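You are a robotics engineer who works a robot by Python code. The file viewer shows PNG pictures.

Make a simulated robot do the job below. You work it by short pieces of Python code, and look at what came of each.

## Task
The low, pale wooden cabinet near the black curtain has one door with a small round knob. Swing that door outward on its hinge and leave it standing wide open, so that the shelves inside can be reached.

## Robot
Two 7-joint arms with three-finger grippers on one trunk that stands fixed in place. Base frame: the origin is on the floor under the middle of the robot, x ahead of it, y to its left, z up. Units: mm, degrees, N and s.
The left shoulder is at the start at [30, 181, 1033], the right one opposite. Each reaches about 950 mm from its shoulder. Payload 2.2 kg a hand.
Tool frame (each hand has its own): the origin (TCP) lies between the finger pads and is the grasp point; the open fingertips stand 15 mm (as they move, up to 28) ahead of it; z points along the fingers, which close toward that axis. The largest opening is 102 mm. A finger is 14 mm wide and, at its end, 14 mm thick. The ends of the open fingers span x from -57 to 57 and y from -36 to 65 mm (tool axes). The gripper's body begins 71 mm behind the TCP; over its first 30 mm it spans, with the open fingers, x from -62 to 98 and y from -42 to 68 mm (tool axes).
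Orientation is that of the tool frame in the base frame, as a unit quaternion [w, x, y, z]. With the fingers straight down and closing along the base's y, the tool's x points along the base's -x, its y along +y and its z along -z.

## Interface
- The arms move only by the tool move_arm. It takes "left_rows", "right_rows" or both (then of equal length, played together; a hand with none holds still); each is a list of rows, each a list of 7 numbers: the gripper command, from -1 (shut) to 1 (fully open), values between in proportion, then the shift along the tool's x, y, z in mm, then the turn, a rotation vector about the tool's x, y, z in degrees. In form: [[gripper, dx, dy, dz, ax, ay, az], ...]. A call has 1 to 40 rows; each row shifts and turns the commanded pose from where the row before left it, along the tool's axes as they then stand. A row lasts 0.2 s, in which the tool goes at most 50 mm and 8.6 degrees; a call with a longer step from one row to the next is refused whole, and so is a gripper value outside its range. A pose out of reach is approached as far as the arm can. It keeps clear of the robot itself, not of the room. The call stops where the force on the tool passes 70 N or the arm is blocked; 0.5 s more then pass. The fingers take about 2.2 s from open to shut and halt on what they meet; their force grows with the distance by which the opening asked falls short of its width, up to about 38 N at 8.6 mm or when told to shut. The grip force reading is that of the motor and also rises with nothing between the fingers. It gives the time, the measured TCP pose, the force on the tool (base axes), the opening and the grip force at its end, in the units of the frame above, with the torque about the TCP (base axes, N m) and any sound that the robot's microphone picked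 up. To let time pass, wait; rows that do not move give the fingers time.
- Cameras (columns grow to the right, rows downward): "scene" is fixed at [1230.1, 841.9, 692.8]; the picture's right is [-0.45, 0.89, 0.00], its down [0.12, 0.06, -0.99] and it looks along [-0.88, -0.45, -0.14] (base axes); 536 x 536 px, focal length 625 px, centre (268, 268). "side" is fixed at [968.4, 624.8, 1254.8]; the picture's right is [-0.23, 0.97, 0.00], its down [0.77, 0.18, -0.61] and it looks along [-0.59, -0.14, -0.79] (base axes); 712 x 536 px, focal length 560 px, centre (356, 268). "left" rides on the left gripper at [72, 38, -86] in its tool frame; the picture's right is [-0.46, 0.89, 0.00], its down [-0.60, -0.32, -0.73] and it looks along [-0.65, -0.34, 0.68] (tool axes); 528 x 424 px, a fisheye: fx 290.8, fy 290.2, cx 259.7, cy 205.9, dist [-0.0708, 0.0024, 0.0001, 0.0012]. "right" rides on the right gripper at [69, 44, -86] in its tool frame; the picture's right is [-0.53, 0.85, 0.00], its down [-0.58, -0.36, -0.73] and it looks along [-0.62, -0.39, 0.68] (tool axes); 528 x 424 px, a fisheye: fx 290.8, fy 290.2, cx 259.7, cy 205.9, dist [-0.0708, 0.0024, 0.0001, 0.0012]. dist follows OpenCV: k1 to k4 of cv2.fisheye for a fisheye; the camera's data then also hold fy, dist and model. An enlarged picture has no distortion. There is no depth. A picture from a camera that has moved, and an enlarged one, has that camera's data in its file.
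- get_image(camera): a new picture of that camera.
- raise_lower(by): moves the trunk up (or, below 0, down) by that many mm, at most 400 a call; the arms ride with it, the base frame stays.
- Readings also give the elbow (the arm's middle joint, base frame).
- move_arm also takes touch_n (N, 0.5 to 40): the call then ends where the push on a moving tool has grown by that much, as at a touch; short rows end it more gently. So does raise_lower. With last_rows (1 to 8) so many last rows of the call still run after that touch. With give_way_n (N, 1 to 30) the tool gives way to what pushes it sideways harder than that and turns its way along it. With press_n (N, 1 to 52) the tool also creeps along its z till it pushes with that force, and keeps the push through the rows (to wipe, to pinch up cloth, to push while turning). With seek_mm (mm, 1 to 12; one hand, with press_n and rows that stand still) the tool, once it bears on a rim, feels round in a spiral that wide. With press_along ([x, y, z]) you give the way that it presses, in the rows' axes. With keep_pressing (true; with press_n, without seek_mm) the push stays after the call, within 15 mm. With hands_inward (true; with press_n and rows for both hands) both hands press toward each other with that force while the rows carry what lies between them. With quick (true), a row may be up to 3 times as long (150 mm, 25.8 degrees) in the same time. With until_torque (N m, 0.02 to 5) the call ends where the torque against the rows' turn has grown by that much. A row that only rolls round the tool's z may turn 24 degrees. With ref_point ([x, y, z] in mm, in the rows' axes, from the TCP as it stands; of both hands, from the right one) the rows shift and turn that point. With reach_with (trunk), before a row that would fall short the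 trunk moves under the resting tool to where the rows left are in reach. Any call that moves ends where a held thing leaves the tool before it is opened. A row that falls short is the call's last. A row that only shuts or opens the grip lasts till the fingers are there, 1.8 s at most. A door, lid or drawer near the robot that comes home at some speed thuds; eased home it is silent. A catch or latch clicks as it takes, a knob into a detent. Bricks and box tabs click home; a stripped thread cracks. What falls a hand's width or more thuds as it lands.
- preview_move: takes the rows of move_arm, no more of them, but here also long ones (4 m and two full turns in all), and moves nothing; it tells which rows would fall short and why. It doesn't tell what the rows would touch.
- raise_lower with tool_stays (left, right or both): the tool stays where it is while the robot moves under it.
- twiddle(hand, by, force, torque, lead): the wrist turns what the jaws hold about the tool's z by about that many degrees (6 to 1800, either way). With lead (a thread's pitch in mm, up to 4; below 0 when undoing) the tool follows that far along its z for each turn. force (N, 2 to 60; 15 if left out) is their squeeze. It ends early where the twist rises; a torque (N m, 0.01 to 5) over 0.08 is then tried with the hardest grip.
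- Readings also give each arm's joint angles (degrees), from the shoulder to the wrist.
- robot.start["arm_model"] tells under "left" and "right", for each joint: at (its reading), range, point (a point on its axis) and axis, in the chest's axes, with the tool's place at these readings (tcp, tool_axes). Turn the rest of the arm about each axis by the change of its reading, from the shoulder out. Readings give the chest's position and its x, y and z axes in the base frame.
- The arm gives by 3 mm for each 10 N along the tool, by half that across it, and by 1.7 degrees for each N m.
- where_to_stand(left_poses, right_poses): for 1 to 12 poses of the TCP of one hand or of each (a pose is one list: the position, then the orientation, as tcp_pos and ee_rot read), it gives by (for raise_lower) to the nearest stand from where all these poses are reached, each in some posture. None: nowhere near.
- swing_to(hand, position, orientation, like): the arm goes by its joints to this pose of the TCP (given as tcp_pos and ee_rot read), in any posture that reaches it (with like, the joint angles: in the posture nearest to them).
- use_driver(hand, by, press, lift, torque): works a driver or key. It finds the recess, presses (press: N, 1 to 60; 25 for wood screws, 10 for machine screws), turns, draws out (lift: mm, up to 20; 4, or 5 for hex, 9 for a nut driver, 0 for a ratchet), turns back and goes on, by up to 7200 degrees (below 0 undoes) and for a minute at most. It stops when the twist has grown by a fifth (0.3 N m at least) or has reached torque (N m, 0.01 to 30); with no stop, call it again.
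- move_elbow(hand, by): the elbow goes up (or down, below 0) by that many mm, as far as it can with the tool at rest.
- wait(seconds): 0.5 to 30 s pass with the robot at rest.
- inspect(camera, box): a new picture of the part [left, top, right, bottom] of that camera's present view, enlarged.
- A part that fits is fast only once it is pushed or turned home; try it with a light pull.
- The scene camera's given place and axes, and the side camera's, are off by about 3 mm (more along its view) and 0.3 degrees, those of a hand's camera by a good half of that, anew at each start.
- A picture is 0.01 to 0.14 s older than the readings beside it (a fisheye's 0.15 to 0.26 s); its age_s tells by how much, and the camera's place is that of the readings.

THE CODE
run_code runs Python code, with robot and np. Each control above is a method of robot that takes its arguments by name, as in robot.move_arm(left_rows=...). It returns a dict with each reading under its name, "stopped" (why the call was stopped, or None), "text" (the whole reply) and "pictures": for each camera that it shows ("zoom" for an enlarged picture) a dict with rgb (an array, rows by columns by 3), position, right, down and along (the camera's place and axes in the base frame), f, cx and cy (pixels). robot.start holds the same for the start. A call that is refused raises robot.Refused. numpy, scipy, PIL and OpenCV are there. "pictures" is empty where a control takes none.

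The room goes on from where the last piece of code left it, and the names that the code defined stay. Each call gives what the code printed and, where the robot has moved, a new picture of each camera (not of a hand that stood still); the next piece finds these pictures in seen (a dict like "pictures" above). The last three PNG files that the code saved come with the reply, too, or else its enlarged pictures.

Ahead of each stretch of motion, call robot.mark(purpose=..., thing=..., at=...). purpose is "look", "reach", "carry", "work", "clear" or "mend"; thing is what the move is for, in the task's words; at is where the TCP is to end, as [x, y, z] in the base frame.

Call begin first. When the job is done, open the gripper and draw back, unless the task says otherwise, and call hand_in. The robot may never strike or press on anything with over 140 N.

Request:
begin()

```text
The code runs in /workdir/runs/start0.
time: 0.0
left_tcp_pos: [128.9, 480.1, 661.7]
left_ee_rot: [-0.001, 0.0, 1.0, 0.0]
left_force: [0.5, 0.4, -0.2]
left_ft_torque: [-0.02, 0.03, 0.02]
left_width: 99.8
left_grasp_force: 0.1
left_joint angles: [73.3, -1.0, 53.5, 103.8, -52.5, 7.1, -22.0]
left_elbow: [79.2, 424.4, 1233.3]
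right_tcp_pos: [418.3, 11.6, 705.2]
right_ee_rot: [0.0, -0.001, 1.0, -0.001]
right_force: [0.0, 0.1, 0.3]
right_ft_torque: [-0.01, 0.05, -0.01]
right_width: 99.9
right_grasp_force: 0.1
right_joint angles: [-20.8, 33.0, 41.7, 91.2, -42.7, 28.2, 61.1]
right_elbow: [306.9, -143.9, 1229.0]
trunk travel left (down, up): [-117.0, 423.0]
chest position: [2.1, 2.7, 1032.3]
chest axes: [[1.0, 0.0005, -0.0021], [-0.0005, 1.0, -0.0021], [0.0021, 0.0021, 1.0]]
at 0 s; pictures: scene, right, left, side
```

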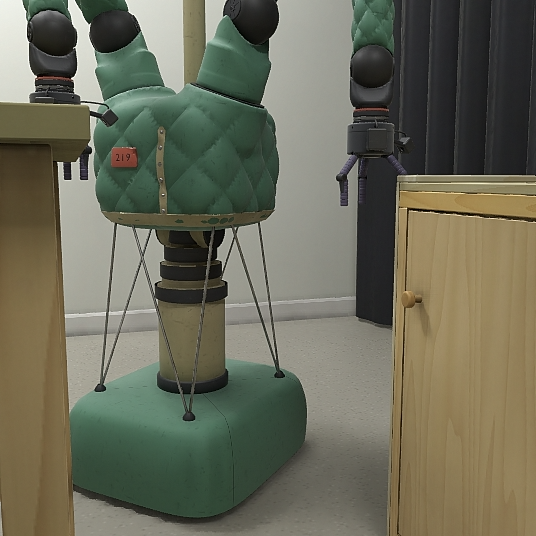

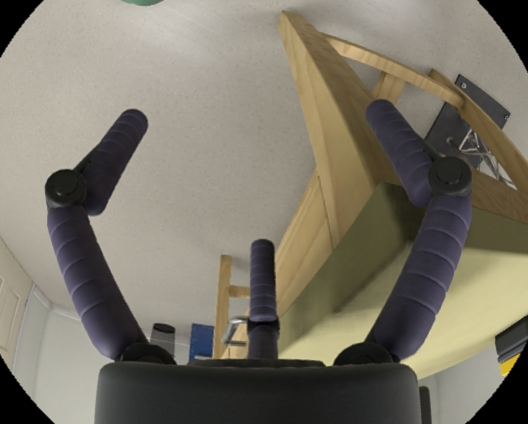

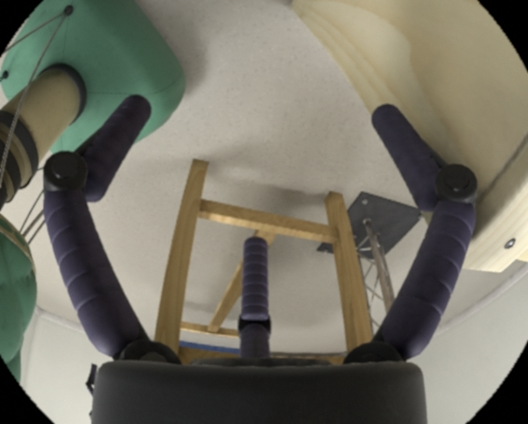

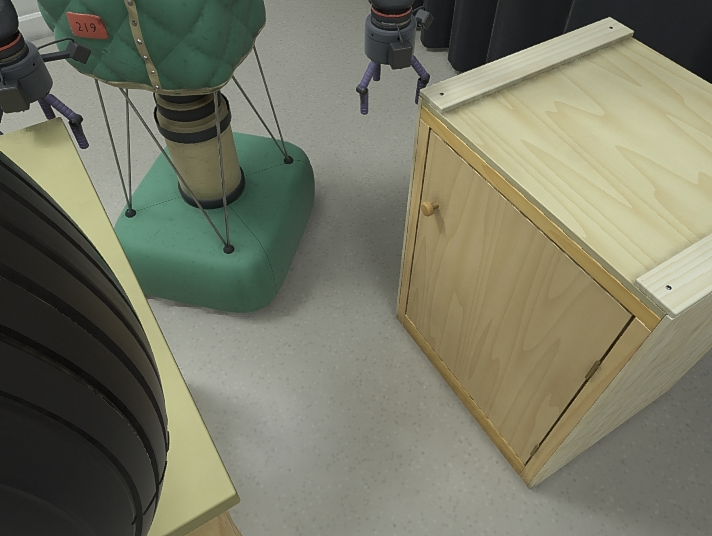

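```python
import numpy as np, json
S=robot.start
print(S.keys())
for k,v in S['pictures'].items():
    print(k,{a:(b if a!='rgb' else b.shape) for a,b in v.items()})
print(S['arm_model'])
z1=robot.inspect(camera='scene',box=[370,260,460,350])['pictures']['zoom']
z2=robot.inspect(camera='side',box=[385,165,475,255])['pictures']['zoom']
z3=robot.inspect(camera='side',box=[490,290,700,500])['pictures']['zoom']
for z in (z1,z2,z3): print({a:(b if a!='rgb' else b.shape) for a,b in z.items()})
```

```text
dict_keys(['stopped', 'text', 'time', 'left_tcp_pos', 'left_ee_rot', 'left_force', 'left_ft_torque', 'left_width', 'left_grasp_force', 'left_joint angles', 'left_elbow', 'right_tcp_pos', 'right_ee_rot', 'right_force', 'right_ft_torque', 'right_width', 'right_grasp_force', 'right_joint angles', 'right_elbow', 'trunk travel left (down, up)', 'chest position', 'chest axes', 'pictures', 'arm_model'])
scene {'position': array([1230.1,  841.9,  692.8]), 'right': array([-0.453 ,  0.8915,  0.    ]), 'down': array([ 0.1244,  0.0632, -0.9902]), 'along': array([-0.8828, -0.4485, -0.1396]), 'f': 625.0, 'cx': 268.0, 'cy': 268.0, 'age_s': 0.021, 'rgb': (536, 536, 3)}
right {'position': array([349.1,  53.7, 793. ]), 'right': array([ 5.329e-01,  8.462e-01, -2.000e-04]), 'down': array([ 0.5772, -0.3633,  0.7313]), 'along': array([ 0.6188, -0.3899, -0.682 ]), 'f': 290.8, 'cx': 259.7, 'cy': 205.9, 'fy': 290.2, 'dist': array([-0.0708,  0.0024,  0.0001,  0.0012]), 'model': 'fisheye', 'age_s': 0.199, 'rgb': (424, 528, 3)}
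left {'position': array([ 56.3, 518.6, 746.9]), 'right': array([ 0.4635,  0.8861, -0.0017]), 'down': array([ 0.6051, -0.3151,  0.731 ]), 'along': array([ 0.6472, -0.3399, -0.6823]), 'f': 290.8, 'cx': 259.7, 'cy': 205.9, 'fy': 290.2, 'dist': array([-0.0708,  0.0024,  0.0001,  0.0012]), 'model': 'fisheye', 'age_s': 0.234, 'rgb': (424, 528, 3)}
side {'position': array([ 968.4,  624.8, 1254.8]), 'right': array([-0.2327,  0.9725,  0.    ]), 'down': array([ 0.7693,  0.1841, -0.6118]), 'along': array([-0.595 , -0.1424, -0.791 ]), 'f': 559.6, 'cx': 356.0, 'cy': 268.0, 'age_s': 0.027, 'rgb': (536, 712, 3)}
{'left': {'at': [73.32, -0.95, 53.54, 103.81, -52.48, 7.06, -22.04], 'range': [[-129.0, 129.0], [-84.0, 118.0], [-26.0, 95.0], [2.0, 147.0], [-164.0, 164.0], [-115.0, 115.0], [-172.0, 172.0]], 'point': [[28.2, 122.0, -155.7], [27.8, 179.1, 1.8], [26.6, 240.1, 178.7], [75.8, 423.3, 201.3], [98.8, 465.2, 94.5], [126.3, 476.5, -138.6], [126.5, 476.7, -208.6]], 'axis': [[-0.002, 0.341, 0.9401], [-0.9577, 0.2698, -0.0999], [-0.9577, 0.2698, -0.0999], [-0.9577, 0.2698, -0.0999], [-0.117, -0.0482, 0.992], [-0.3749, 0.9271, 0.0008], [-0.0031, -0.0021, 1.0]], 'slides': [False, False, False, False, False, False, False], 'tcp': [127.0, 477.0, -367.1], 'tool_axes': [[-1.0, 0.0003, -0.0031], [0.0003, 1.0, 0.0021], [0.0031, 0.0021, -1.0]]}, 'right': {'at': [-20.81, 32.97, 41.65, 91.16, -42.72, 28.17, 61.12], 'range': [[-129.0, 129.0], [-84.0, 118.0], [-26.0, 95.0], [2.0, 147.0], [-164.0, 164.0], [-115.0, 115.0], [-172.0, 172.0]], 'point': [[28.2, -125.6, -156.2], [27.8, -183.4, 1.0], [122.7, -203.6, 161.1], [300.8, -144.5, 197.0], [360.8, -89.4, 113.1], [415.2, 8.4, -93.5], [415.5, 8.7, -163.5]], 'axis': [[0.002, 0.3449, -0.9387], [-0.356, 0.8774, 0.3216], [-0.356, 0.8774, 0.3216], [-0.356,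 0.8774, 0.3216], [0.2315, 0.4162, -0.8793], [-0.8758, 0.4828, -0.002], [0.004, 0.0031, -1.0]], 'slides': [False, False, False, False, False, False, False], 'tcp': [416.2, 9.1, -322.0], 'tool_axes': [[-1.0, -0.0003, -0.004], [-0.0003, 1.0, 0.0031], [0.004, 0.0031, -1.0]]}}
{'position': array([1230.1,  841.9,  692.8]), 'right': array([-0.453 ,  0.8915,  0.    ]), 'down': array([ 0.1244,  0.0632, -0.9902]), 'along': array([-0.8828, -0.4485, -0.1396]), 'f': 3722.3, 'cx': -607.5, 'cy': 47.6, 'age_s': 0.021, 'rgb': (536, 536, 3)}
{'position': array([ 968.4,  624.8, 1254.8]), 'right': array([-0.2327,  0.9725,  0.    ]), 'down': array([ 0.7693,  0.1841, -0.6118]), 'along': array([-0.595 , -0.1424, -0.791 ]), 'f': 3333.0, 'cx': -84.7, 'cy': 613.4, 'age_s': 0.027, 'rgb': (536, 712, 3)}
{'position': array([ 968.4,  624.8, 1254.8]), 'right': array([-0.2327,  0.9725,  0.    ]), 'down': array([ 0.7693,  0.1841, -0.6118]), 'along': array([-0.595 , -0.1424, -0.791 ]), 'f': 1428.4, 'cx': -196.6, 'cy': -56.2, 'age_s': 0.027, 'rgb': (536, 712, 3)}
at 0 s; pictures: 002_zoom.png, 003_zoom.png, 004_zoom.png
```

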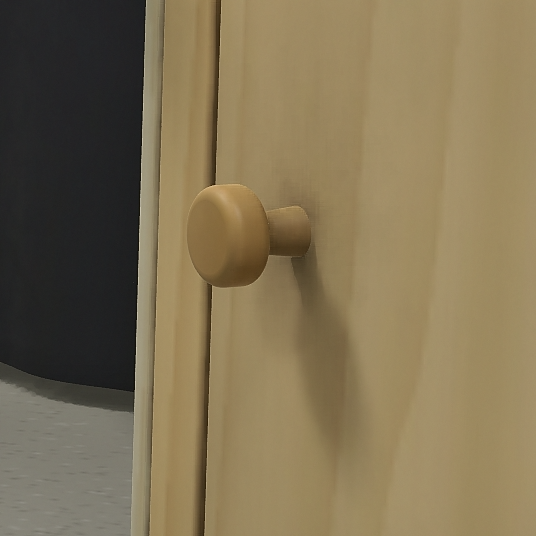

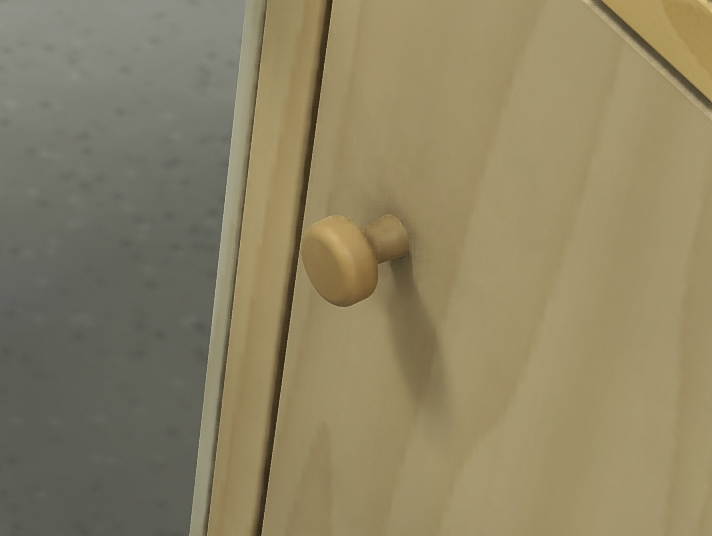

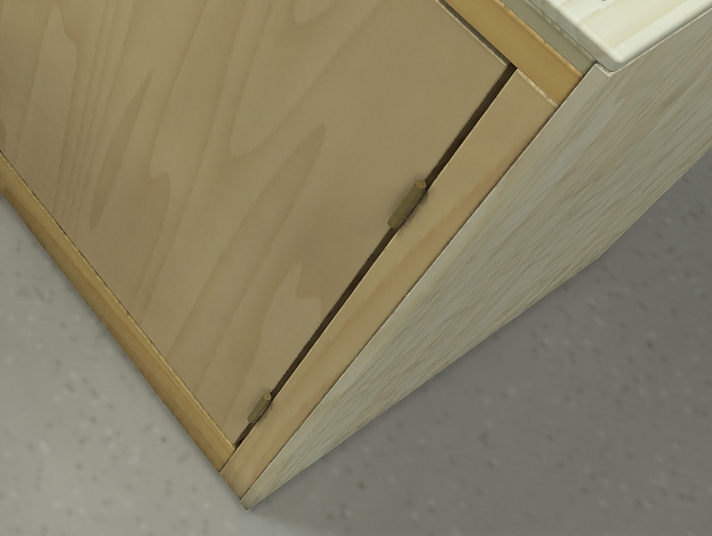

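```python
def ray(c,u,v):
    d=np.array(c['right'])*(u-c['cx'])/c['f']+np.array(c['down'])*(v-c['cy'])/c.get('fy',c['f'])+np.array(c['along'])
    return np.array(c['position']),d/np.linalg.norm(d)
def tri(*rs):
    A=np.zeros((3,3));b=np.zeros(3)
    for p,d in rs:
        M=np.eye(3)-np.outer(d,d);A+=M;b+=M@p
    x=np.linalg.solve(A,b)
    return x,[round(float(np.linalg.norm(np.cross(x-p,d))),1) for p,d in rs]
def atz(r,z):
    p,d=r;return p+d*(z-p[2])/d[2]
def proj(c,P):
    q=np.array(P)-c['position']
    z=q@c['along']
    return np.array([c['cx']+c['f']*(q@c['right'])/z,c['cy']+c.get('fy',c['f'])*(q@c['down'])/z])
np.set_printoptions(precision=1,suppress=True)
sc=S['pictures']['scene'];sd=S['pictures']['side']
print('knob face',tri(ray(z1,209,237),ray(z2,324,268)))
print('knob head',tri(ray(z1,228,236),ray(z2,339,260)))
print('stem base',tri(ray(z1,299,231),ray(z2,393,236)))
print('door TL',tri(ray(sc,408,209),ray(sd,431,128)))
print('floor near',atz(ray(z3,246,510),0),'floor far',atz(ray(sd,397,318),0))
z4=robot.inspect(camera='scene',box=[385,160,536,260])['pictures']['zoom']
z5=robot.inspect(camera='side',box=[400,60,510,170])['pictures']['zoom']
z6=robot.inspect(camera='side',box=[370,270,460,360])['pictures']['zoom']
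```

```text
knob face (array([235.5, 584. , 498.2]), [3.4, 3.4])
knob head (array([230.8, 588. , 498.1]), [3.4, 3.4])
stem base (array([216.5, 603.5, 498.2]), [4.0, 4.0])
door TL (array([182.7, 571.5, 643.7]), [2.5, 2.5])
floor near [528.7 906.4   0. ] floor far [162.2 543.6   0. ]
at 0 s; pictures: 005_zoom.png, 006_zoom.png, 007_zoom.png
```

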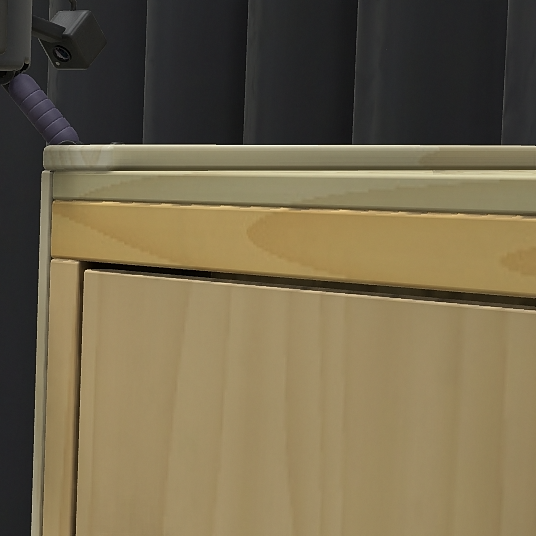

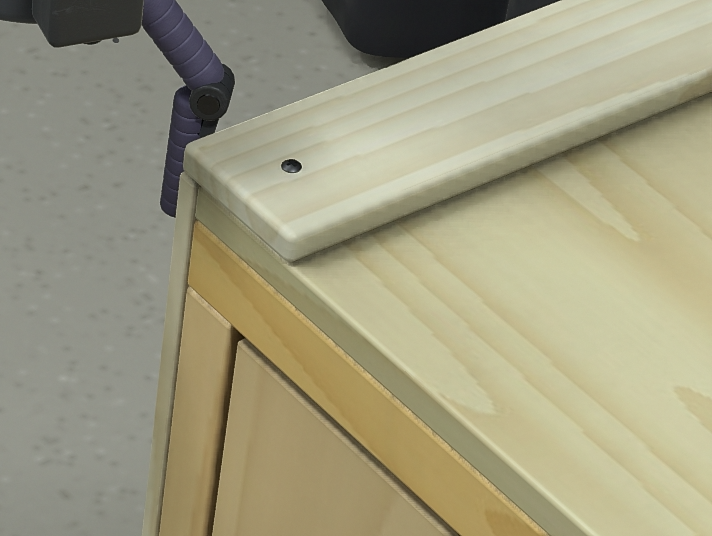

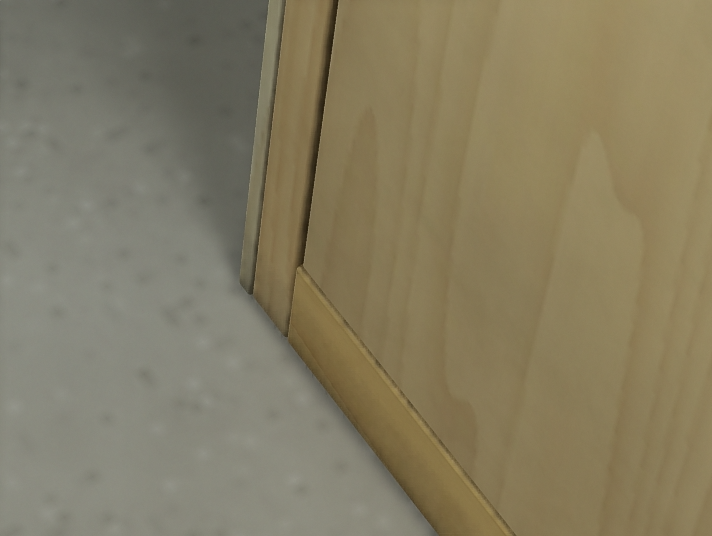

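```python
import cv2
def fray(c,u,v):
    K=np.array([[c['f'],0,c['cx']],[0,c['fy'],c['cy']],[0,0,1]])
    p=cv2.fisheye.undistortPoints(np.array([[[u,v]]],float),K,np.array(c['dist']))[0,0]
    d=c['right']*p[0]+c['down']*p[1]+c['along']
    return np.array(c['position']),d/np.linalg.norm(d)
TL,e=tri(ray(z4,85,270),ray(z5,240,340));print('door TL',TL,e)
c2,e=tri(ray(z4,52,258),ray(z5,189,286));print('frame',c2,e)
c3,e=tri(ray(z4,54,200),ray(z5,195,220));print('frame top',c3,e)
c4,e=tri(ray(z4,44,146),ray(z5,186,144));print('top corner',c4,e)
print('door TR',atz(ray(z3,506,64),TL[2]))
print('frame r', atz(ray(z3,557,106),c2[2]),atz(ray(z3,584,76),c3[2]))
print('floor',atz(ray(z6,252,293),0),atz(ray(z6,287,337),0),atz(ray(z3,220,472),0),atz(ray(z3,241,498),0))
print('screw',tri(ray(z5,291,166),fray(S['pictures']['left'],510,243)))
z7=robot.inspect(camera='scene',box=[320,120,420,220])['pictures']['zoom']
z8=robot.inspect(camera='side',box=[340,20,450,130])['pictures']['zoom']
z9=robot.inspect(camera='left',box=[428,190,528,290])['pictures']['zoom']
```

```text
door TL [183.7 572.8 641. ] [3.1, 3.1]
frame [163.6 551.1 645.4] [3.4, 3.4]
frame top [163.5 550.9 673.3] [3.6, 3.6]
top corner [158.3 544.2 699.3] [3.3, 3.3]
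door TR [498.7 880.9 641. ]
frame r [522.  902.1 645.4] [521.8 903.4 673.3]
floor [165.6 545.7   0. ] [184.5 565.    0. ] [501.6 883.    0. ] [519.6 901.7   0. ]
screw (array([167.9, 579.1, 702.5]), [1.2, 1.2])
at 0 s; pictures: 008_zoom.png, 009_zoom.png, 010_zoom.png
```

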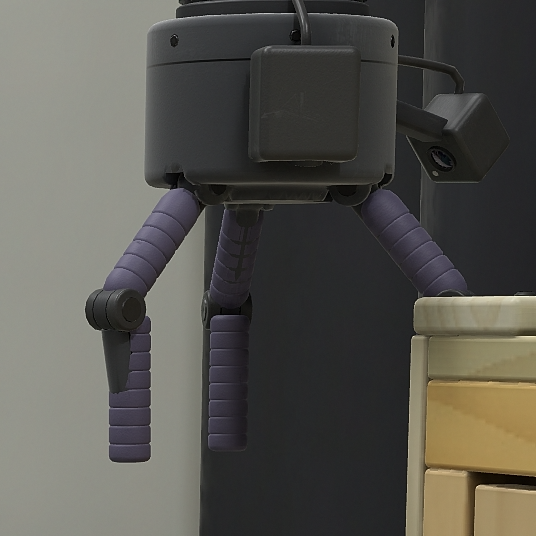

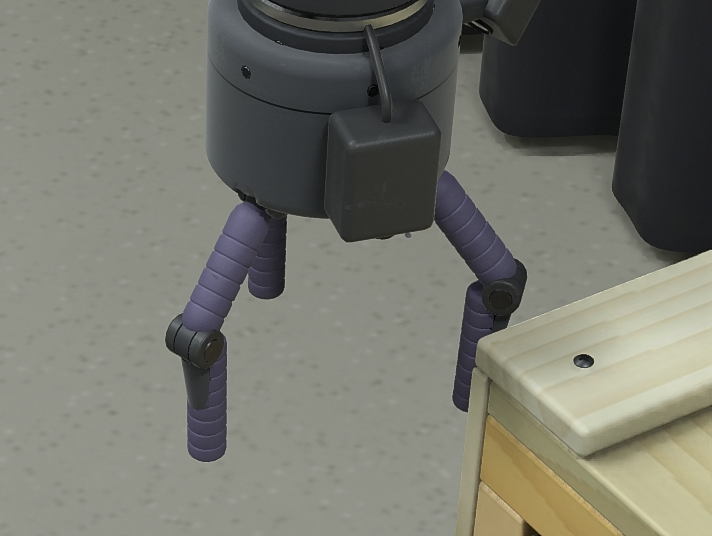

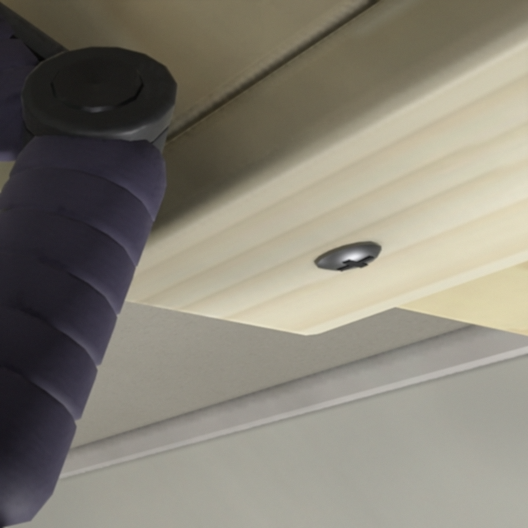

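```python
from scipy.spatial.transform import Rotation as R, Slerp
def q2R(q): return R.from_quat([q[1],q[2],q[3],q[0]])
def R2q(r):
    q=r.as_quat();return [float(q[3]),float(q[0]),float(q[1]),float(q[2])]
P0=np.array(S['left_tcp_pos']);R0=q2R(S['left_ee_rot'])
for t in [(-49.4,-28.5,15),(49.4,-28.5,15),(0,57,15)]:
    P=P0+R0.apply(t);print(P,proj(z7,P),proj(z8,P))
print(tri(ray(z7,130,460),ray(z8,207,450)),tri(ray(z7,227,449),ray(z8,266,287)))
print('screw',tri(ray(z5,291,166),ray(z9,348,256)))
# hinge
a=np.array([183.7,572.8]);b=np.array([498.7,880.9]);u=(b-a)/np.linalg.norm(b-a);n=np.array([u[1],-u[0]])
print(u*1000,n*1000,np.linalg.norm(b-a))
def atplane(r,off):
    p,d=r;t=((a+n*off-p[:2])@n)/(d[:2]@n);return p+d*t
for off in (0,3,6):
    print(off,[atplane(ray(z3,*p),off) for p in [(421,184),(393,225),(268,396),(252,419)]])
print('table corner',tri(ray(sc,88,104),ray(sd,60,118)))
for h in (750,780,800): print(h,atz(ray(sd,60,118),h),atz(ray(sd,239,499),h))
print('base',atz(ray(sd,260,311),30),atz(ray(sd,314,200),100), atz(ray(sc,225,517),10), atz(ray(sc,305,447),10))
```

```text
[178.3 451.6 646.6] [109.2 462. ] [209.1 460.5]
[ 79.5 451.6 646.8] [206.2 451.2] [267.3 302.2]
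[128.9 537.1 646.7] [403.5 461.1] [468.3 412.1]
(array([170.1, 452.4, 646.3]), [3.4, 3.4]) (array([ 67.3, 451.9, 646.4]), [3.4, 3.4])
screw (array([168.1, 579.1, 702.6]), [1.1, 1.1])
[714.9 699.2] [ 699.2 -714.9] 440.6252489360999
0 [array([498.9, 881.1, 513.6]), array([499.3, 881.5, 462.4]), array([498.2, 880.4, 170.8]), array([498.4, 880.6, 120.6])]
3 [array([501.6, 879.6, 517.9]), array([502. , 880. , 467.1]), array([501. , 878.9, 177.2]), array([501.1, 879.1, 127.2])]
6 [array([504.4, 878.1, 522.3]), array([504.8, 878.5, 471.7]), array([503.7, 877.4, 183.6]), array([503.9, 877.6, 133.9])]
table corner (array([479.8, 134.5, 810.1]), [12.9, 12.9])
750 [422.4  56.3 750. ] [857.7 494.3 750. ]
780 [454.9  90.1 780. ] [864.3 502.1 780. ]
800 [476.5 112.6 800. ] [868.7 507.2 800. ]
base [243.5 193.5  30. ] [-112.9  241.7  100. ] [204.7 222.3  10. ] [-180.   232.6   10. ]
at 0 s; pictures: none, as the robot has not moved
```

```python
def cor(c,du,dv,f0):
    c=dict(c);k=c['f']/f0;c['cx']=c['cx']+du*k;c['cy']=c['cy']+dv*k;return c
csc=lambda c:cor(c,20.8/5.36,-2/5.36,625)
csd=lambda c:cor(c,-1.8/4.87,-10/4.87,559.6)
for nm,fsd in (('side raw',lambda c:c),('side cor',csd)):
    print(nm)
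    print('knob face',tri(ray(csc(z1),209,237),ray(fsd(z2),324,268)))
    print('knob head',tri(ray(csc(z1),228,236),ray(fsd(z2),339,260)))
    print('stem base',tri(ray(csc(z1),299,231),ray(fsd(z2),393,236)))
    TL,e=tri(ray(csc(z4),85,270),ray(fsd(z5),240,340));print('door TL',TL,e)
    print('door TR',atz(ray(fsd(z3),506,64),TL[2]))
    print('floor',atz(ray(fsd(z6),252,293),0),atz(ray(fsd(z6),287,337),0),atz(ray(fsd(z3),220,472),0),atz(ray(fsd(z3),241,498),0))
    print('corner',tri(ray(csc(z4),44,146),ray(fsd(z5),186,144)))
    print('screw',tri(ray(fsd(z5),291,166),ray(z9,348,256)))
print('knob dia',103/3722*np.linalg.norm(np.array([231,585,498])-sc['position']), 'stem',50/3722*1030)
```

```text
side raw
knob face (array([237. , 581.1, 498.2]), [0.3, 0.3])
knob head (array([232.3, 585.1, 498. ]), [0.3, 0.3])
stem base (array([217.9, 600.6, 498.2]), [0.9, 0.9])
door TL [185.6 569.9 641.1] [0.1, 0.1]
door TR [498.8 880.8 641.1]
floor [165.6 545.7   0. ] [184.5 565.    0. ] [501.6 883.    0. ] [519.6 901.7   0. ]
corner (array([160.4, 541.3, 699.4]), [0.1, 0.1])
screw (array([168.1, 579.1, 702.6]), [1.1, 1.1])
side cor
knob face (array([243.1, 582.7, 499.4]), [0.3, 0.3])
knob head (array([238.5, 586.7, 499.2]), [0.3, 0.3])
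stem base (array([224.2, 602.1, 499.4]), [0.9, 0.9])
door TL [191.2 571.4 641.4] [0.1, 0.1]
door TR [502.2 881.  641.4]
floor [171.6 547.9   0. ] [190.4 567.1  -0. ] [505.9 884.    0. ] [523.8 902.7   0. ]
corner (array([165.9, 542.8, 699.4]), [0.1, 0.1])
screw (array([171.4, 580.6, 701.2]), [1.4, 1.4])
knob dia 29.052286206047686 stem 13.83664696399785
at 0 s; pictures: none, as the robot has not moved
```

```python
za=robot.inspect(camera='side',box=[0,50,130,180])['pictures']['zoom']
zb=robot.inspect(camera='scene',box=[20,85,130,195])['pictures']['zoom']
zc=robot.inspect(camera='right',box=[300,110,528,338])['pictures']['zoom']
from scipy.optimize import least_squares
AM=S['arm_model']['left'];CH=np.array(S['chest position'])
def fk(q,dz=0):
    Rr=R.identity();t=np.zeros(3);pts=[]
    for i in range(7):
        p=np.array(AM['point'][i]);ax=np.array(AM['axis'][i]);ax=ax/np.linalg.norm(ax)
        pts.append(Rr.apply(p)+t)
        r=R.from_rotvec(ax*np.radians(q[i]-AM['at'][i]))
        t=t+Rr.apply(p-r.apply(p));Rr=Rr*r
    o=CH+[0,0,dz]
    return Rr.apply(AM['tcp'])+t+o,Rr*R.from_matrix(np.array(AM['tool_axes']).T),np.array(pts)+o
lo,hi=np.array(AM['range']).T
def ik(P,Rt,q0,dz=0):
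    def f(q):
        p,r,_=fk(q,dz);return np.r_[p-P,(r*Rt.inv()).as_rotvec()*300,0.01*(q-q0)]
    s=least_squares(f,np.clip(q0,lo+1.1,hi-1.1),bounds=(lo+1,hi-1),max_nfev=60)
    return s.x,np.linalg.norm(s.fun[:6])
H=np.array([502.5,879.,0]);U=np.array([0.7095,0.7047,0]);N=np.array([0.7047,-0.7095,0]);Z=np.array([0,0,1.])
K=np.array([235.,586.,498.5])
Rz=lambda a:R.from_rotvec([0,0,np.radians(a)])
def ori(az,pitch,roll=0):
    z=np.array([np.cos(np.radians(az))*np.cos(np.radians(pitch)),np.sin(np.radians(az))*np.cos(np.radians(pitch)),-np.sin(np.radians(pitch))])
    up=np.array([np.cos(np.radians(az))*np.sin(np.radians(pitch)),np.sin(np.radians(az))*np.sin(np.radians(pitch)),np.cos(np.radians(pitch))])
    return R.from_matrix(np.c_[up,np.cross(z,up),z])*Rz(-30+roll)
AZ=np.degrees(np.arctan2(-N[1],-N[0]))
for dz in (0,-110):
  for yaw,pitch in ((0,0),(0,20),(-15,15),(-10,25),(-20,20)):
    q=np.array(AM['at']);out=[]
    for th in range(0,50,5):
        Rt=Rz(th)*ori(AZ+yaw,pitch);P=H+Rz(th).apply(K-H)-Rt.apply([0,0,14])
        q1,e=ik(P,Rt,q,dz)
        if e>1:break
        q=q1;out.append(th)
    print(dz,yaw,pitch,out[-1:],q)
```

```text
0 0 0 [5] [ 43.5 110.3   7.2  23.  -92.1 104.9   4.7]
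0 0 20 [15] [ 37.4  95.9  15.2  25.7 -70.5  95.4   6.4]
0 -15 15 [20] [ 33.5 103.2  12.6  21.  -78.4  98.4   2.9]
0 -10 25 [25] [ 32.3 115.4  -8.2  17.4 -66.1  99.   -3.2]
0 -20 20 [25] [ 30.9 105.1   9.2  18.8 -74.7  96.6  -0.1]
-110 0 0 [15] [ 35.5  92.8   8.1  39.7 -75.9 114.    8.7]
-110 0 20 [25] [ 31.2  87.1  14.8  24.6 -59.2 107.9   4.2]
-110 -15 15 [30] [ 27.3  98.8   6.7  18.4 -68.7 111.5  -3.7]
-110 -10 25 [30] [ 28.2  85.1  17.1  23.5 -59.2 103.9   2.3]
-110 -20 20 [30] [ 26.4  82.3  23.9  25.1 -67.6 102.7   1.7]
at 0 s; pictures: 011_zoom.png, 012_zoom.png, 013_zoom.png
```

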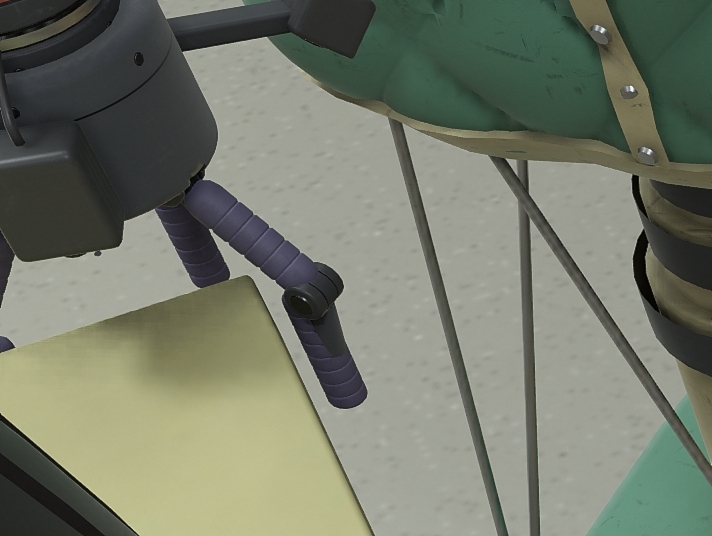

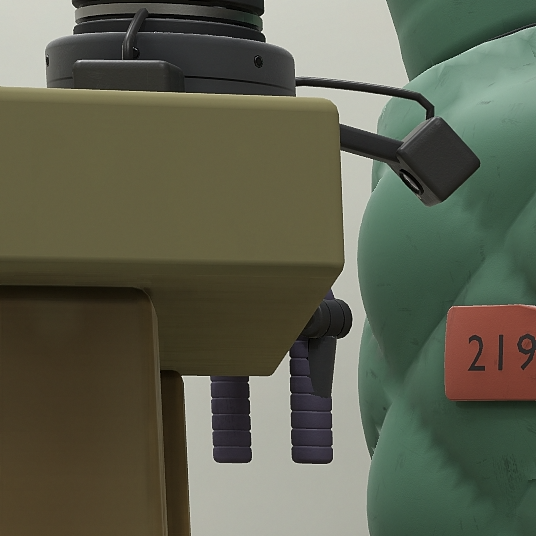

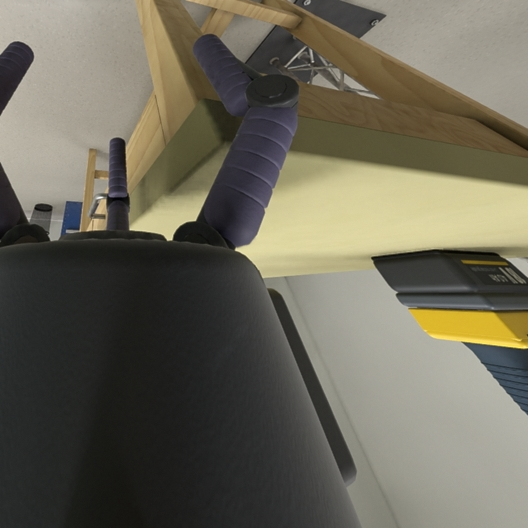

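```python
from math import comb
O=H-U*441-N*3
def handpts(w):
    out=[];tip=15+13*min(1,(100-w)/60)
    for a in (90,210,330):
        e=np.array([np.cos(np.radians(a)),np.sin(np.radians(a)),0])
        for z in np.linspace(tip-5,tip-45,5): out.append((*(e*(w/2+7)+[0,0,z]),7))
        kn=e*(w/2+19)+[0,0,tip-52];out.append((*kn,11))
        for s in (.33,.66): out.append((*(kn*(1-s)+s*(e*32+[0,0,-75])),8))
    for z in (-81,-100,-125):
        for a in range(0,360,30): out.append((36*np.cos(np.radians(a)),36*np.sin(np.radians(a)),z,10))
    for z in (-95,-115): out.append((-45,28,z,22))
    out.append((80,42,-95,24))
    for z in (-160,-195,-228): out.append((0,0,z,42))
    return np.array(out)
def boxd(L,lo_,hi_):
    d=np.maximum(lo_-L,L-hi_);return np.linalg.norm(np.maximum(d,0),axis=1)+np.minimum(d.max(1),0)
def clear(P,Rt,w,th=0):
    h=handpts(w);W=Rt.apply(h[:,:3])+P
    L=(W-O)@np.c_[U,N,Z]
    cab=(boxd(L,np.array([-37,-450,0]),np.array([480,0,702]))-h[:,3]).min()
    tab=(boxd(L,np.array([-200,522,0]),np.array([430,1500,1200]))-h[:,3]).min()
    L2=(Rz(-th).apply(W-H)+H-O)@np.c_[U,N,Z]
    dd=boxd(L2,np.array([0,-19,60]),np.array([441,0,642]))-h[:,3]
    kn=(boxd(L2,np.array([30,0,484]),np.array([60,28,513]))-h[:,3]).min()
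    return np.array([cab,dd.min(),dd.argmin(),kn,tab])
def bez(C,s):
    n=len(C)-1;return sum(comb(n,i)*s**i*(1-s)**(n-i)*np.array(C[i],float) for i in range(n+1))
def rows_from(P,Rt,poses,gs):
    rows=[]
    for (p,r),g in zip(poses,gs):
        rows.append([float(g),*map(float,Rt.inv().apply(p-P)),*map(float,np.degrees((Rt.inv()*r).as_rotvec()))]);P,Rt=p,r
    return rows
gw=lambda w:w/51-1
ss=lambda t:(lambda x:x*x*(3-2*x))(np.clip(t,0,1))
Rg=ori(AZ-10,20,roll=-20)
print('tilt',np.degrees(np.arccos(Rg.apply([0,0,1])@-N)),'door normal in tool',Rg.inv().apply(-N)*100)
print('rot',np.degrees((R0.inv()*Rg).magnitude()))
zt=Rg.apply([0,0,1])
Ppre=K-zt*65
C=[P0,P0+N*75-U*15,Ppre-zt*60-U*20,Ppre]
n=14;sl=Slerp([0,1],R.concatenate([R0,Rg]))
ts=np.arange(1,n+1)/n
poses=[(bez(C,0.5*t+0.5*ss(t)),sl(0.35*t+0.65*ss(t))) for t in ts]
q=np.array(AM['at'])
for (p,r),t in zip(poses,ts):
    q,e=ik(p,r,q);print(p,clear(p,r,100 if t<.4 else 62),q,round(e,1))
rows=rows_from(P0,R0,poses,[gw(62)]*n)
print(np.array(rows))
print(robot.preview_move(left_rows=rows)['text'])
```

```text
tilt 22.269280379615612 door normal in tool [35.  14.6 92.5]
rot 70.098528719615
[134.7 472.5 661. ] [  9.8  59.9   0.  163.  410.6] [ 70.7  -8.5  65.6  97.2 -57.7  10.3 -14.8] 0.0
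[143.4 464.6 658.4] [  9.3  59.2   0.  162.4 396.8] [ 66.8 -16.5  77.4  91.  -64.   14.6  -5.8] 0.0
[155.2 457.9 652.7] [ 12.6  57.1   0.  158.7 381.1] [ 61.9 -22.2  87.6  84.9 -70.3  20.2   3.9] 0.0
[169.7 453.7 643.7] [ 24.9  54.6   0.  150.6 347.2] [ 56.3 -22.7  94.   79.3 -77.   26.7  14.5] 0.0
[186.4 452.7 631.2] [ 36.1  53.3   0.  138.9 312.5] [ 50.9 -15.7  94.   75.1 -84.2  33.8  26.1] 0.0
[204.2 455.3 615.9] [ 55.4  67.5   0.  121.1 279.1] [ 46.2  -6.8  94.   68.3 -86.9  41.6  32.5] 0.0
[222.  461.4 598.9] [ 63.7  67.6   0.  104.6 248.9] [ 42.7   3.3  93.6  59.4 -87.5  49.2  35.5] 0.0
[238.3 470.5 581.4] [ 69.5  69.7   0.   88.7 223.6] [ 40.3  14.9  91.   50.8 -88.   56.5  37. ] 0.0
[252.  481.6 564.7] [ 72.3  72.3   0.   75.  204.2] [ 39.1  26.4  86.9  43.1 -88.7  63.1  37.3] 0.0
[262.2 494.  550.1] [ 72.1  72.1   0.   64.6 191.1] [ 38.7  37.   82.1  36.6 -89.8  69.1  36.9] 0.0
[268.6 506.4 538.2] [ 69.3  69.3   0.   56.5 183.9] [ 38.9  46.1  77.3  31.4 -91.3  74.1  36.1] 0.0
[271.4 518.  529.6] [ 64.   64.6   0.   48.8 181.8] [ 39.6  53.4  72.9  27.5 -93.   78.2  35.1] 0.0
[271.5 528.1 523.9] [ 56.7  56.8  16.   41.8 183.2] [ 40.4  58.8  69.5  24.7 -94.7  81.2  34.2] 0.0
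[269.9 535.8 520.7] [ 49.9  49.9  16.   34.9 186.5] [ 41.1  62.1  67.3  23.  -96.1  83.1  33.6] 0.0
[[  0.2  -5.8  -7.6   0.6  -1.9   1.5   0.2]
 [  0.2  -8.8  -8.    2.2  -2.9   2.2   0.2]
 [  0.2 -12.1  -7.    4.3  -3.7   2.8   0.3]
 [  0.2 -15.5  -5.2   6.6  -4.3   3.3   0.3]
 [  0.2 -18.6  -3.1   9.   -4.8   3.6   0.4]
 [  0.2 -20.9  -0.9  10.9  -5.1   3.9   0.4]
 [  0.2 -22.2   0.9  12.3  -5.2   4.    0.4]
 [  0.2 -22.    2.2  13.   -5.2   4.    0.4]
 [  0.2 -20.2   3.   13.1  -5.1   3.9   0.4]
 [  0.2 -17.2   3.4  12.8  -4.8   3.6   0.4]
 [  0.2 -13.3   3.4  12.1  -4.3   3.3   0.3]
 [  0.2  -9.2   3.1  11.2  -3.7   2.8   0.3]
 [  0.2  -5.4   2.6   9.8  -2.9   2.2   0.2]
 [  0.2  -2.5   1.9   7.9  -1.9   1.5   0.2]]
every row is in reach
at 0 s; pictures: scene, side
```

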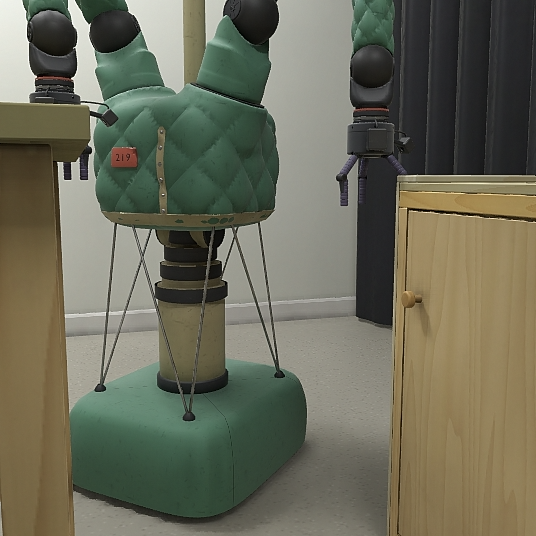

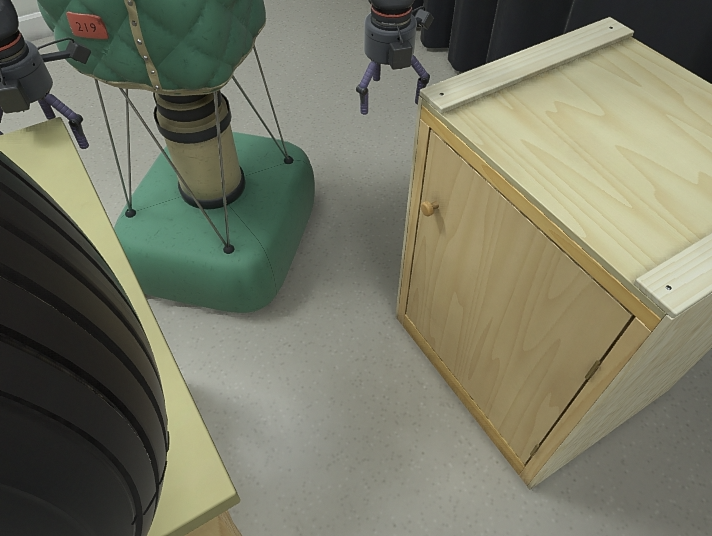

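```python
C=[P0,P0+N*72-U*30,Ppre-zt*55-U*20,Ppre]
poses=[(bez(C,0.5*t+0.5*ss(t)),sl(0.25*t+0.75*ss(t))) for t in ts]
print([round(clear(p,r,100)[0]) for p,r in poses])
rows=rows_from(P0,R0,poses,[gw(58)]*n)
robot.mark(purpose='reach',thing='small round knob of the cabinet door',at=[float(x) for x in K-zt*18])
r=robot.move_arm(left_rows=rows)
print(r['text'])
```

```text
[12, 13, 15, 25, 35, 45, 55, 63, 68, 70, 70, 66, 59, 53]
time: 4.0
left_tcp_pos: [271.1, 534.8, 521.4]
left_ee_rot: [-0.349, 0.038, 0.819, 0.454]
left_force: [0.9, -0.6, -0.1]
left_ft_torque: [-0.03, 0.0, 0.01]
left_width: 55.3
left_grasp_force: 0.1
left_joint angles: [40.8, 60.3, 67.8, 24.8, -95.8, 83.2, 34.4]
left_elbow: [245.9, 336.4, 921.3]
right_tcp_pos: [418.3, 11.1, 705.5]
right_ee_rot: [-0.001, -0.001, 1.0, -0.001]
right_force: [-0.4, -0.6, -0.3]
right_ft_torque: [0.01, 0.0, 0.02]
right_width: 99.9
right_grasp_force: 0.0
right_joint angles: [-21.0, 32.8, 41.6, 91.3, -42.6, 28.3, 61.1]
right_elbow: [304.8, -143.2, 1228.5]
left joints allow a turn about the tool's z of: [220.0, -140.0]
trunk travel left (down, up): [-117.0, 423.0]
chest position: [2.8, 2.9, 1029.3]
chest axes: [[1.0, 0.0, -0.0029], [0.0, 1.0, -0.0015], [0.0029, 0.0015, 1.0]]
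at 4 s; pictures: scene, left, side
```

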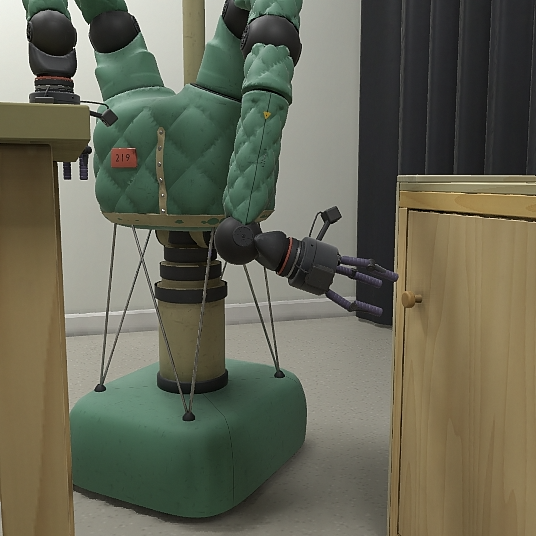

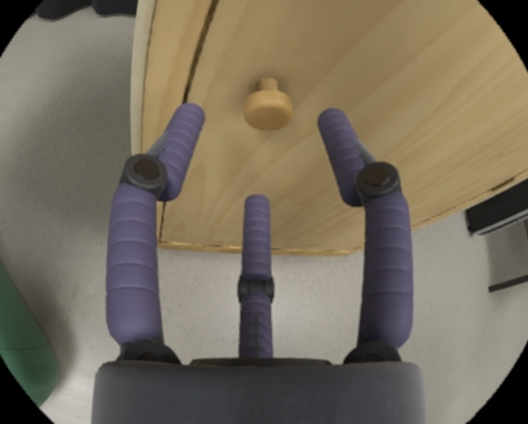

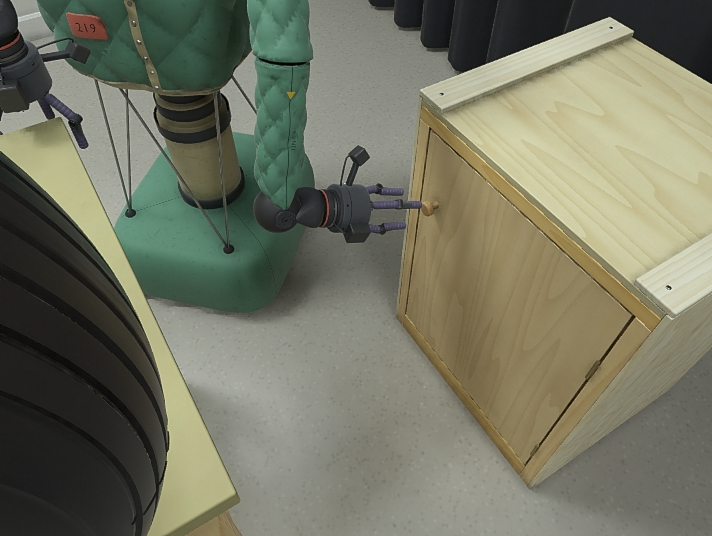

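```python
zl=robot.inspect(camera='left',box=[218,55,318,155])['pictures']['zoom']
zs=robot.inspect(camera='scene',box=[335,245,435,345])['pictures']['zoom']
zd=robot.inspect(camera='side',box=[355,165,455,255])['pictures']['zoom']
for c in (zl,csc(zs),zd): print(proj(c,K),proj(c,K+N*6.5),proj(c,K-N*21),c['f'])
```

```text
[230.4 327.2] [232.2 368.1] [225.2 202.4] 1254.9
[392.7 293.4] [373.8 294.7] [453.4 289.4] 3350.1
[490.2 265.3] [473.2 273.2] [544.5 240. ] 3333.0
at 4 s; pictures: 018_zoom.png, 019_zoom.png, 020_zoom.png
```

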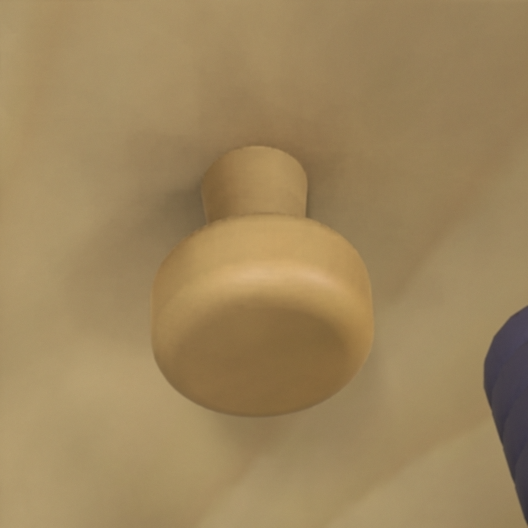

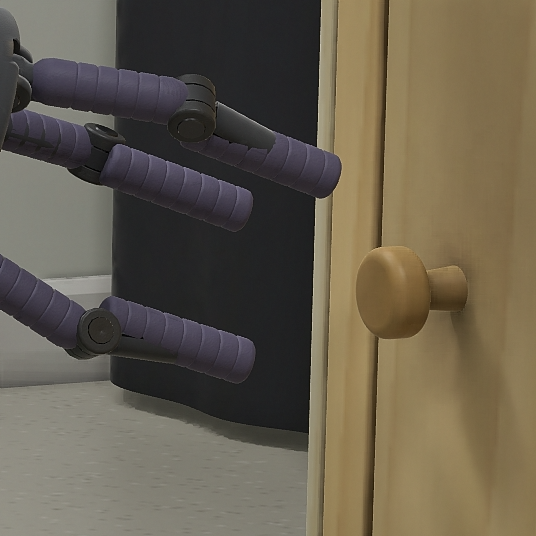

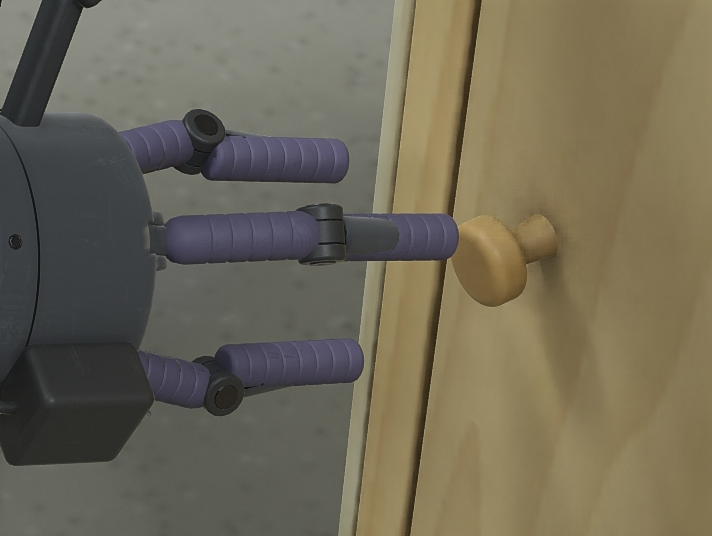

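```python
P1=np.array(r['left_tcp_pos']);R1=q2R(r['left_ee_rot'])
tl=lambda P:R1.inv().apply(P-P1)
tips=[]
for a_,b_ in (((334,177),(455,236)),((246,211),(345,161)),((249,361),(359,360))):
    p,e=tri(ray(csc(zs),*a_),ray(zd,*b_));tips.append(p);print(tl(p),e)
print('tips mean',tl(np.mean(tips,0)))
k2,e=tri(ray(csc(zs),393.5,292),ray(zd,489,260));print('knob fixed',k2,tl(k2),e)
k3,e=tri(ray(csc(zs),393.5,292),ray(zd,489,260),*[ray(zl,262,315)]*10);print('knob all',k3,tl(k3),e)
b3,e=tri(ray(csc(zs),457,288),ray(zd,542,236),*[ray(zl,255,189)]*10);print('stem base',b3,tl(b3),e)
dist=(k3-zl['position'])@zl['along'];print('dia',221/zl['f']*dist, 'stem', 106/zl['f']*((b3-zl['position'])@zl['along']))
lc=seen['left']
for uv in ((193,109),(332,116),(257,200)):
    p,d=fray(lc,*uv);p=tl(p);d=R1.inv().apply(d);print(p+d*(24-p[2])/d[2])
# lower hinge from hand camera and side camera
print('lower hinge',tri(fray(lc,503,185),ray(z3,260,408)))
print('door bottom-left',tri(fray(lc,161,241),ray(z6,303,266)))
```

```text
[ 5.  32.7 29.5] [0.5, 0.5]
[ 36.1 -21.4  29. ] [0.5, 0.5]
[-26.2 -21.2  29.1] [0.1, 0.1]
tips mean [ 4.9 -3.3 29.2]
knob fixed [232.6 585.5 498.4] [ 2.2 -1.5 67.6] [0.2, 0.2]
knob all [237.4 587.4 502.3] [ 0.4  4.3 65.2] [2.9, 2.0, 0.3, 0.3, 0.3, 0.3, 0.3, 0.3, 0.3, 0.3, 0.3, 0.3]
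stem base [222.5 602.4 502.1] [ 7.7  7.3 84.8] [2.7, 2.4, 0.3, 0.3, 0.3, 0.3, 0.3, 0.3, 0.3, 0.3, 0.3, 0.3]
dia 28.493559392238286 stem 14.310584993115215
[ 36.7 -14.8  24. ]
[ 5.8 37.1 24. ]
[-25.9 -16.8  24. ]
lower hinge (array([567.2, 853.7, 464.3]), [73.1, 73.1])
door bottom-left (array([191.7, 570.1,  70.9]), [1.7, 1.7])
at 4 s; pictures: none, as the robot has not moved
```

```python
K=P1+R1.apply([-1,3,65.3]);print('K',K)
Pg=K-zt*16
fr=[.2,.4,.6,.78,.92,1]
lat=(Pg-Ppre)-zt*((Pg-Ppre)@zt)
poses=[(Ppre+zt*((Pg-Ppre)@zt)*f+lat*min(1,f*2.5),Rg) for f in fr]
robot.mark(purpose='reach',thing='small round knob of the cabinet door',at=[float(x) for x in Pg])
r=robot.move_arm(left_rows=rows_from(Ppre,Rg,poses,[gw(46)]*len(fr)),touch_n=5)
print(r['stopped'],r['left_tcp_pos'],Pg,r['left_force'],r['left_width'])
if not r['stopped']:
    r=robot.move_arm(left_rows=[[-1,0,0,0,0,0,0]])
    print(r['text'])
zl=robot.inspect(camera='left',box=[190,100,330,240])['pictures']['zoom']
zs=robot.inspect(camera='scene',box=[345,245,445,345])['pictures']['zoom']
zd=robot.inspect(camera='side',box=[365,165,465,255])['pictures']['zoom']
```

```text
K [237.9 587.1 500.5]
None [247.8, 574.2, 506.8] [246.5 574.8 505.9] [0.2, -0.2, 1.2] 43.5
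time: 7.3
left_tcp_pos: [248.6, 575.2, 506.3]
left_ee_rot: [-0.347, 0.039, 0.82, 0.454]
left_force: [2.7, 2.3, 0.1]
left_mean force: [1.17, 1.02, -0.55]
left_ft_torque: [-0.35, -0.17, -0.08]
left_width: 24.7
left_grasp_force: 38.4
left_joint angles: [46.4, 62.4, 65.2, 23.8, -100.7, 80.2, 33.3]
left_elbow: [234.1, 359.1, 906.5]
right_tcp_pos: [418.4, 11.3, 705.5]
right_ee_rot: [-0.001, -0.001, 1.0, -0.001]
right_force: [-0.2, -0.6, 0.3]
right_mean force: [-0.19, -0.3, -0.04]
right_ft_torque: [0.0, -0.01, 0.0]
right_width: 99.9
right_grasp_force: 0.2
right_joint angles: [-20.9, 32.7, 41.6, 91.4, -42.6, 28.3, 61.1]
right_elbow: [304.8, -143.2, 1228.5]
left joints allow a turn about the tool's z of: [220.0, -140.0]
trunk travel left (down, up): [-117.0, 423.0]
chest position: [3.3, 2.2, 1031.8]
chest axes: [[1.0, 0.0, -0.0032], [0.0, 1.0, -0.0023], [0.0032, 0.0023, 1.0]]
at 7 s; pictures: scene, left, side, 023_zoom.png, 024_zoom.png, 025_zoom.png
```

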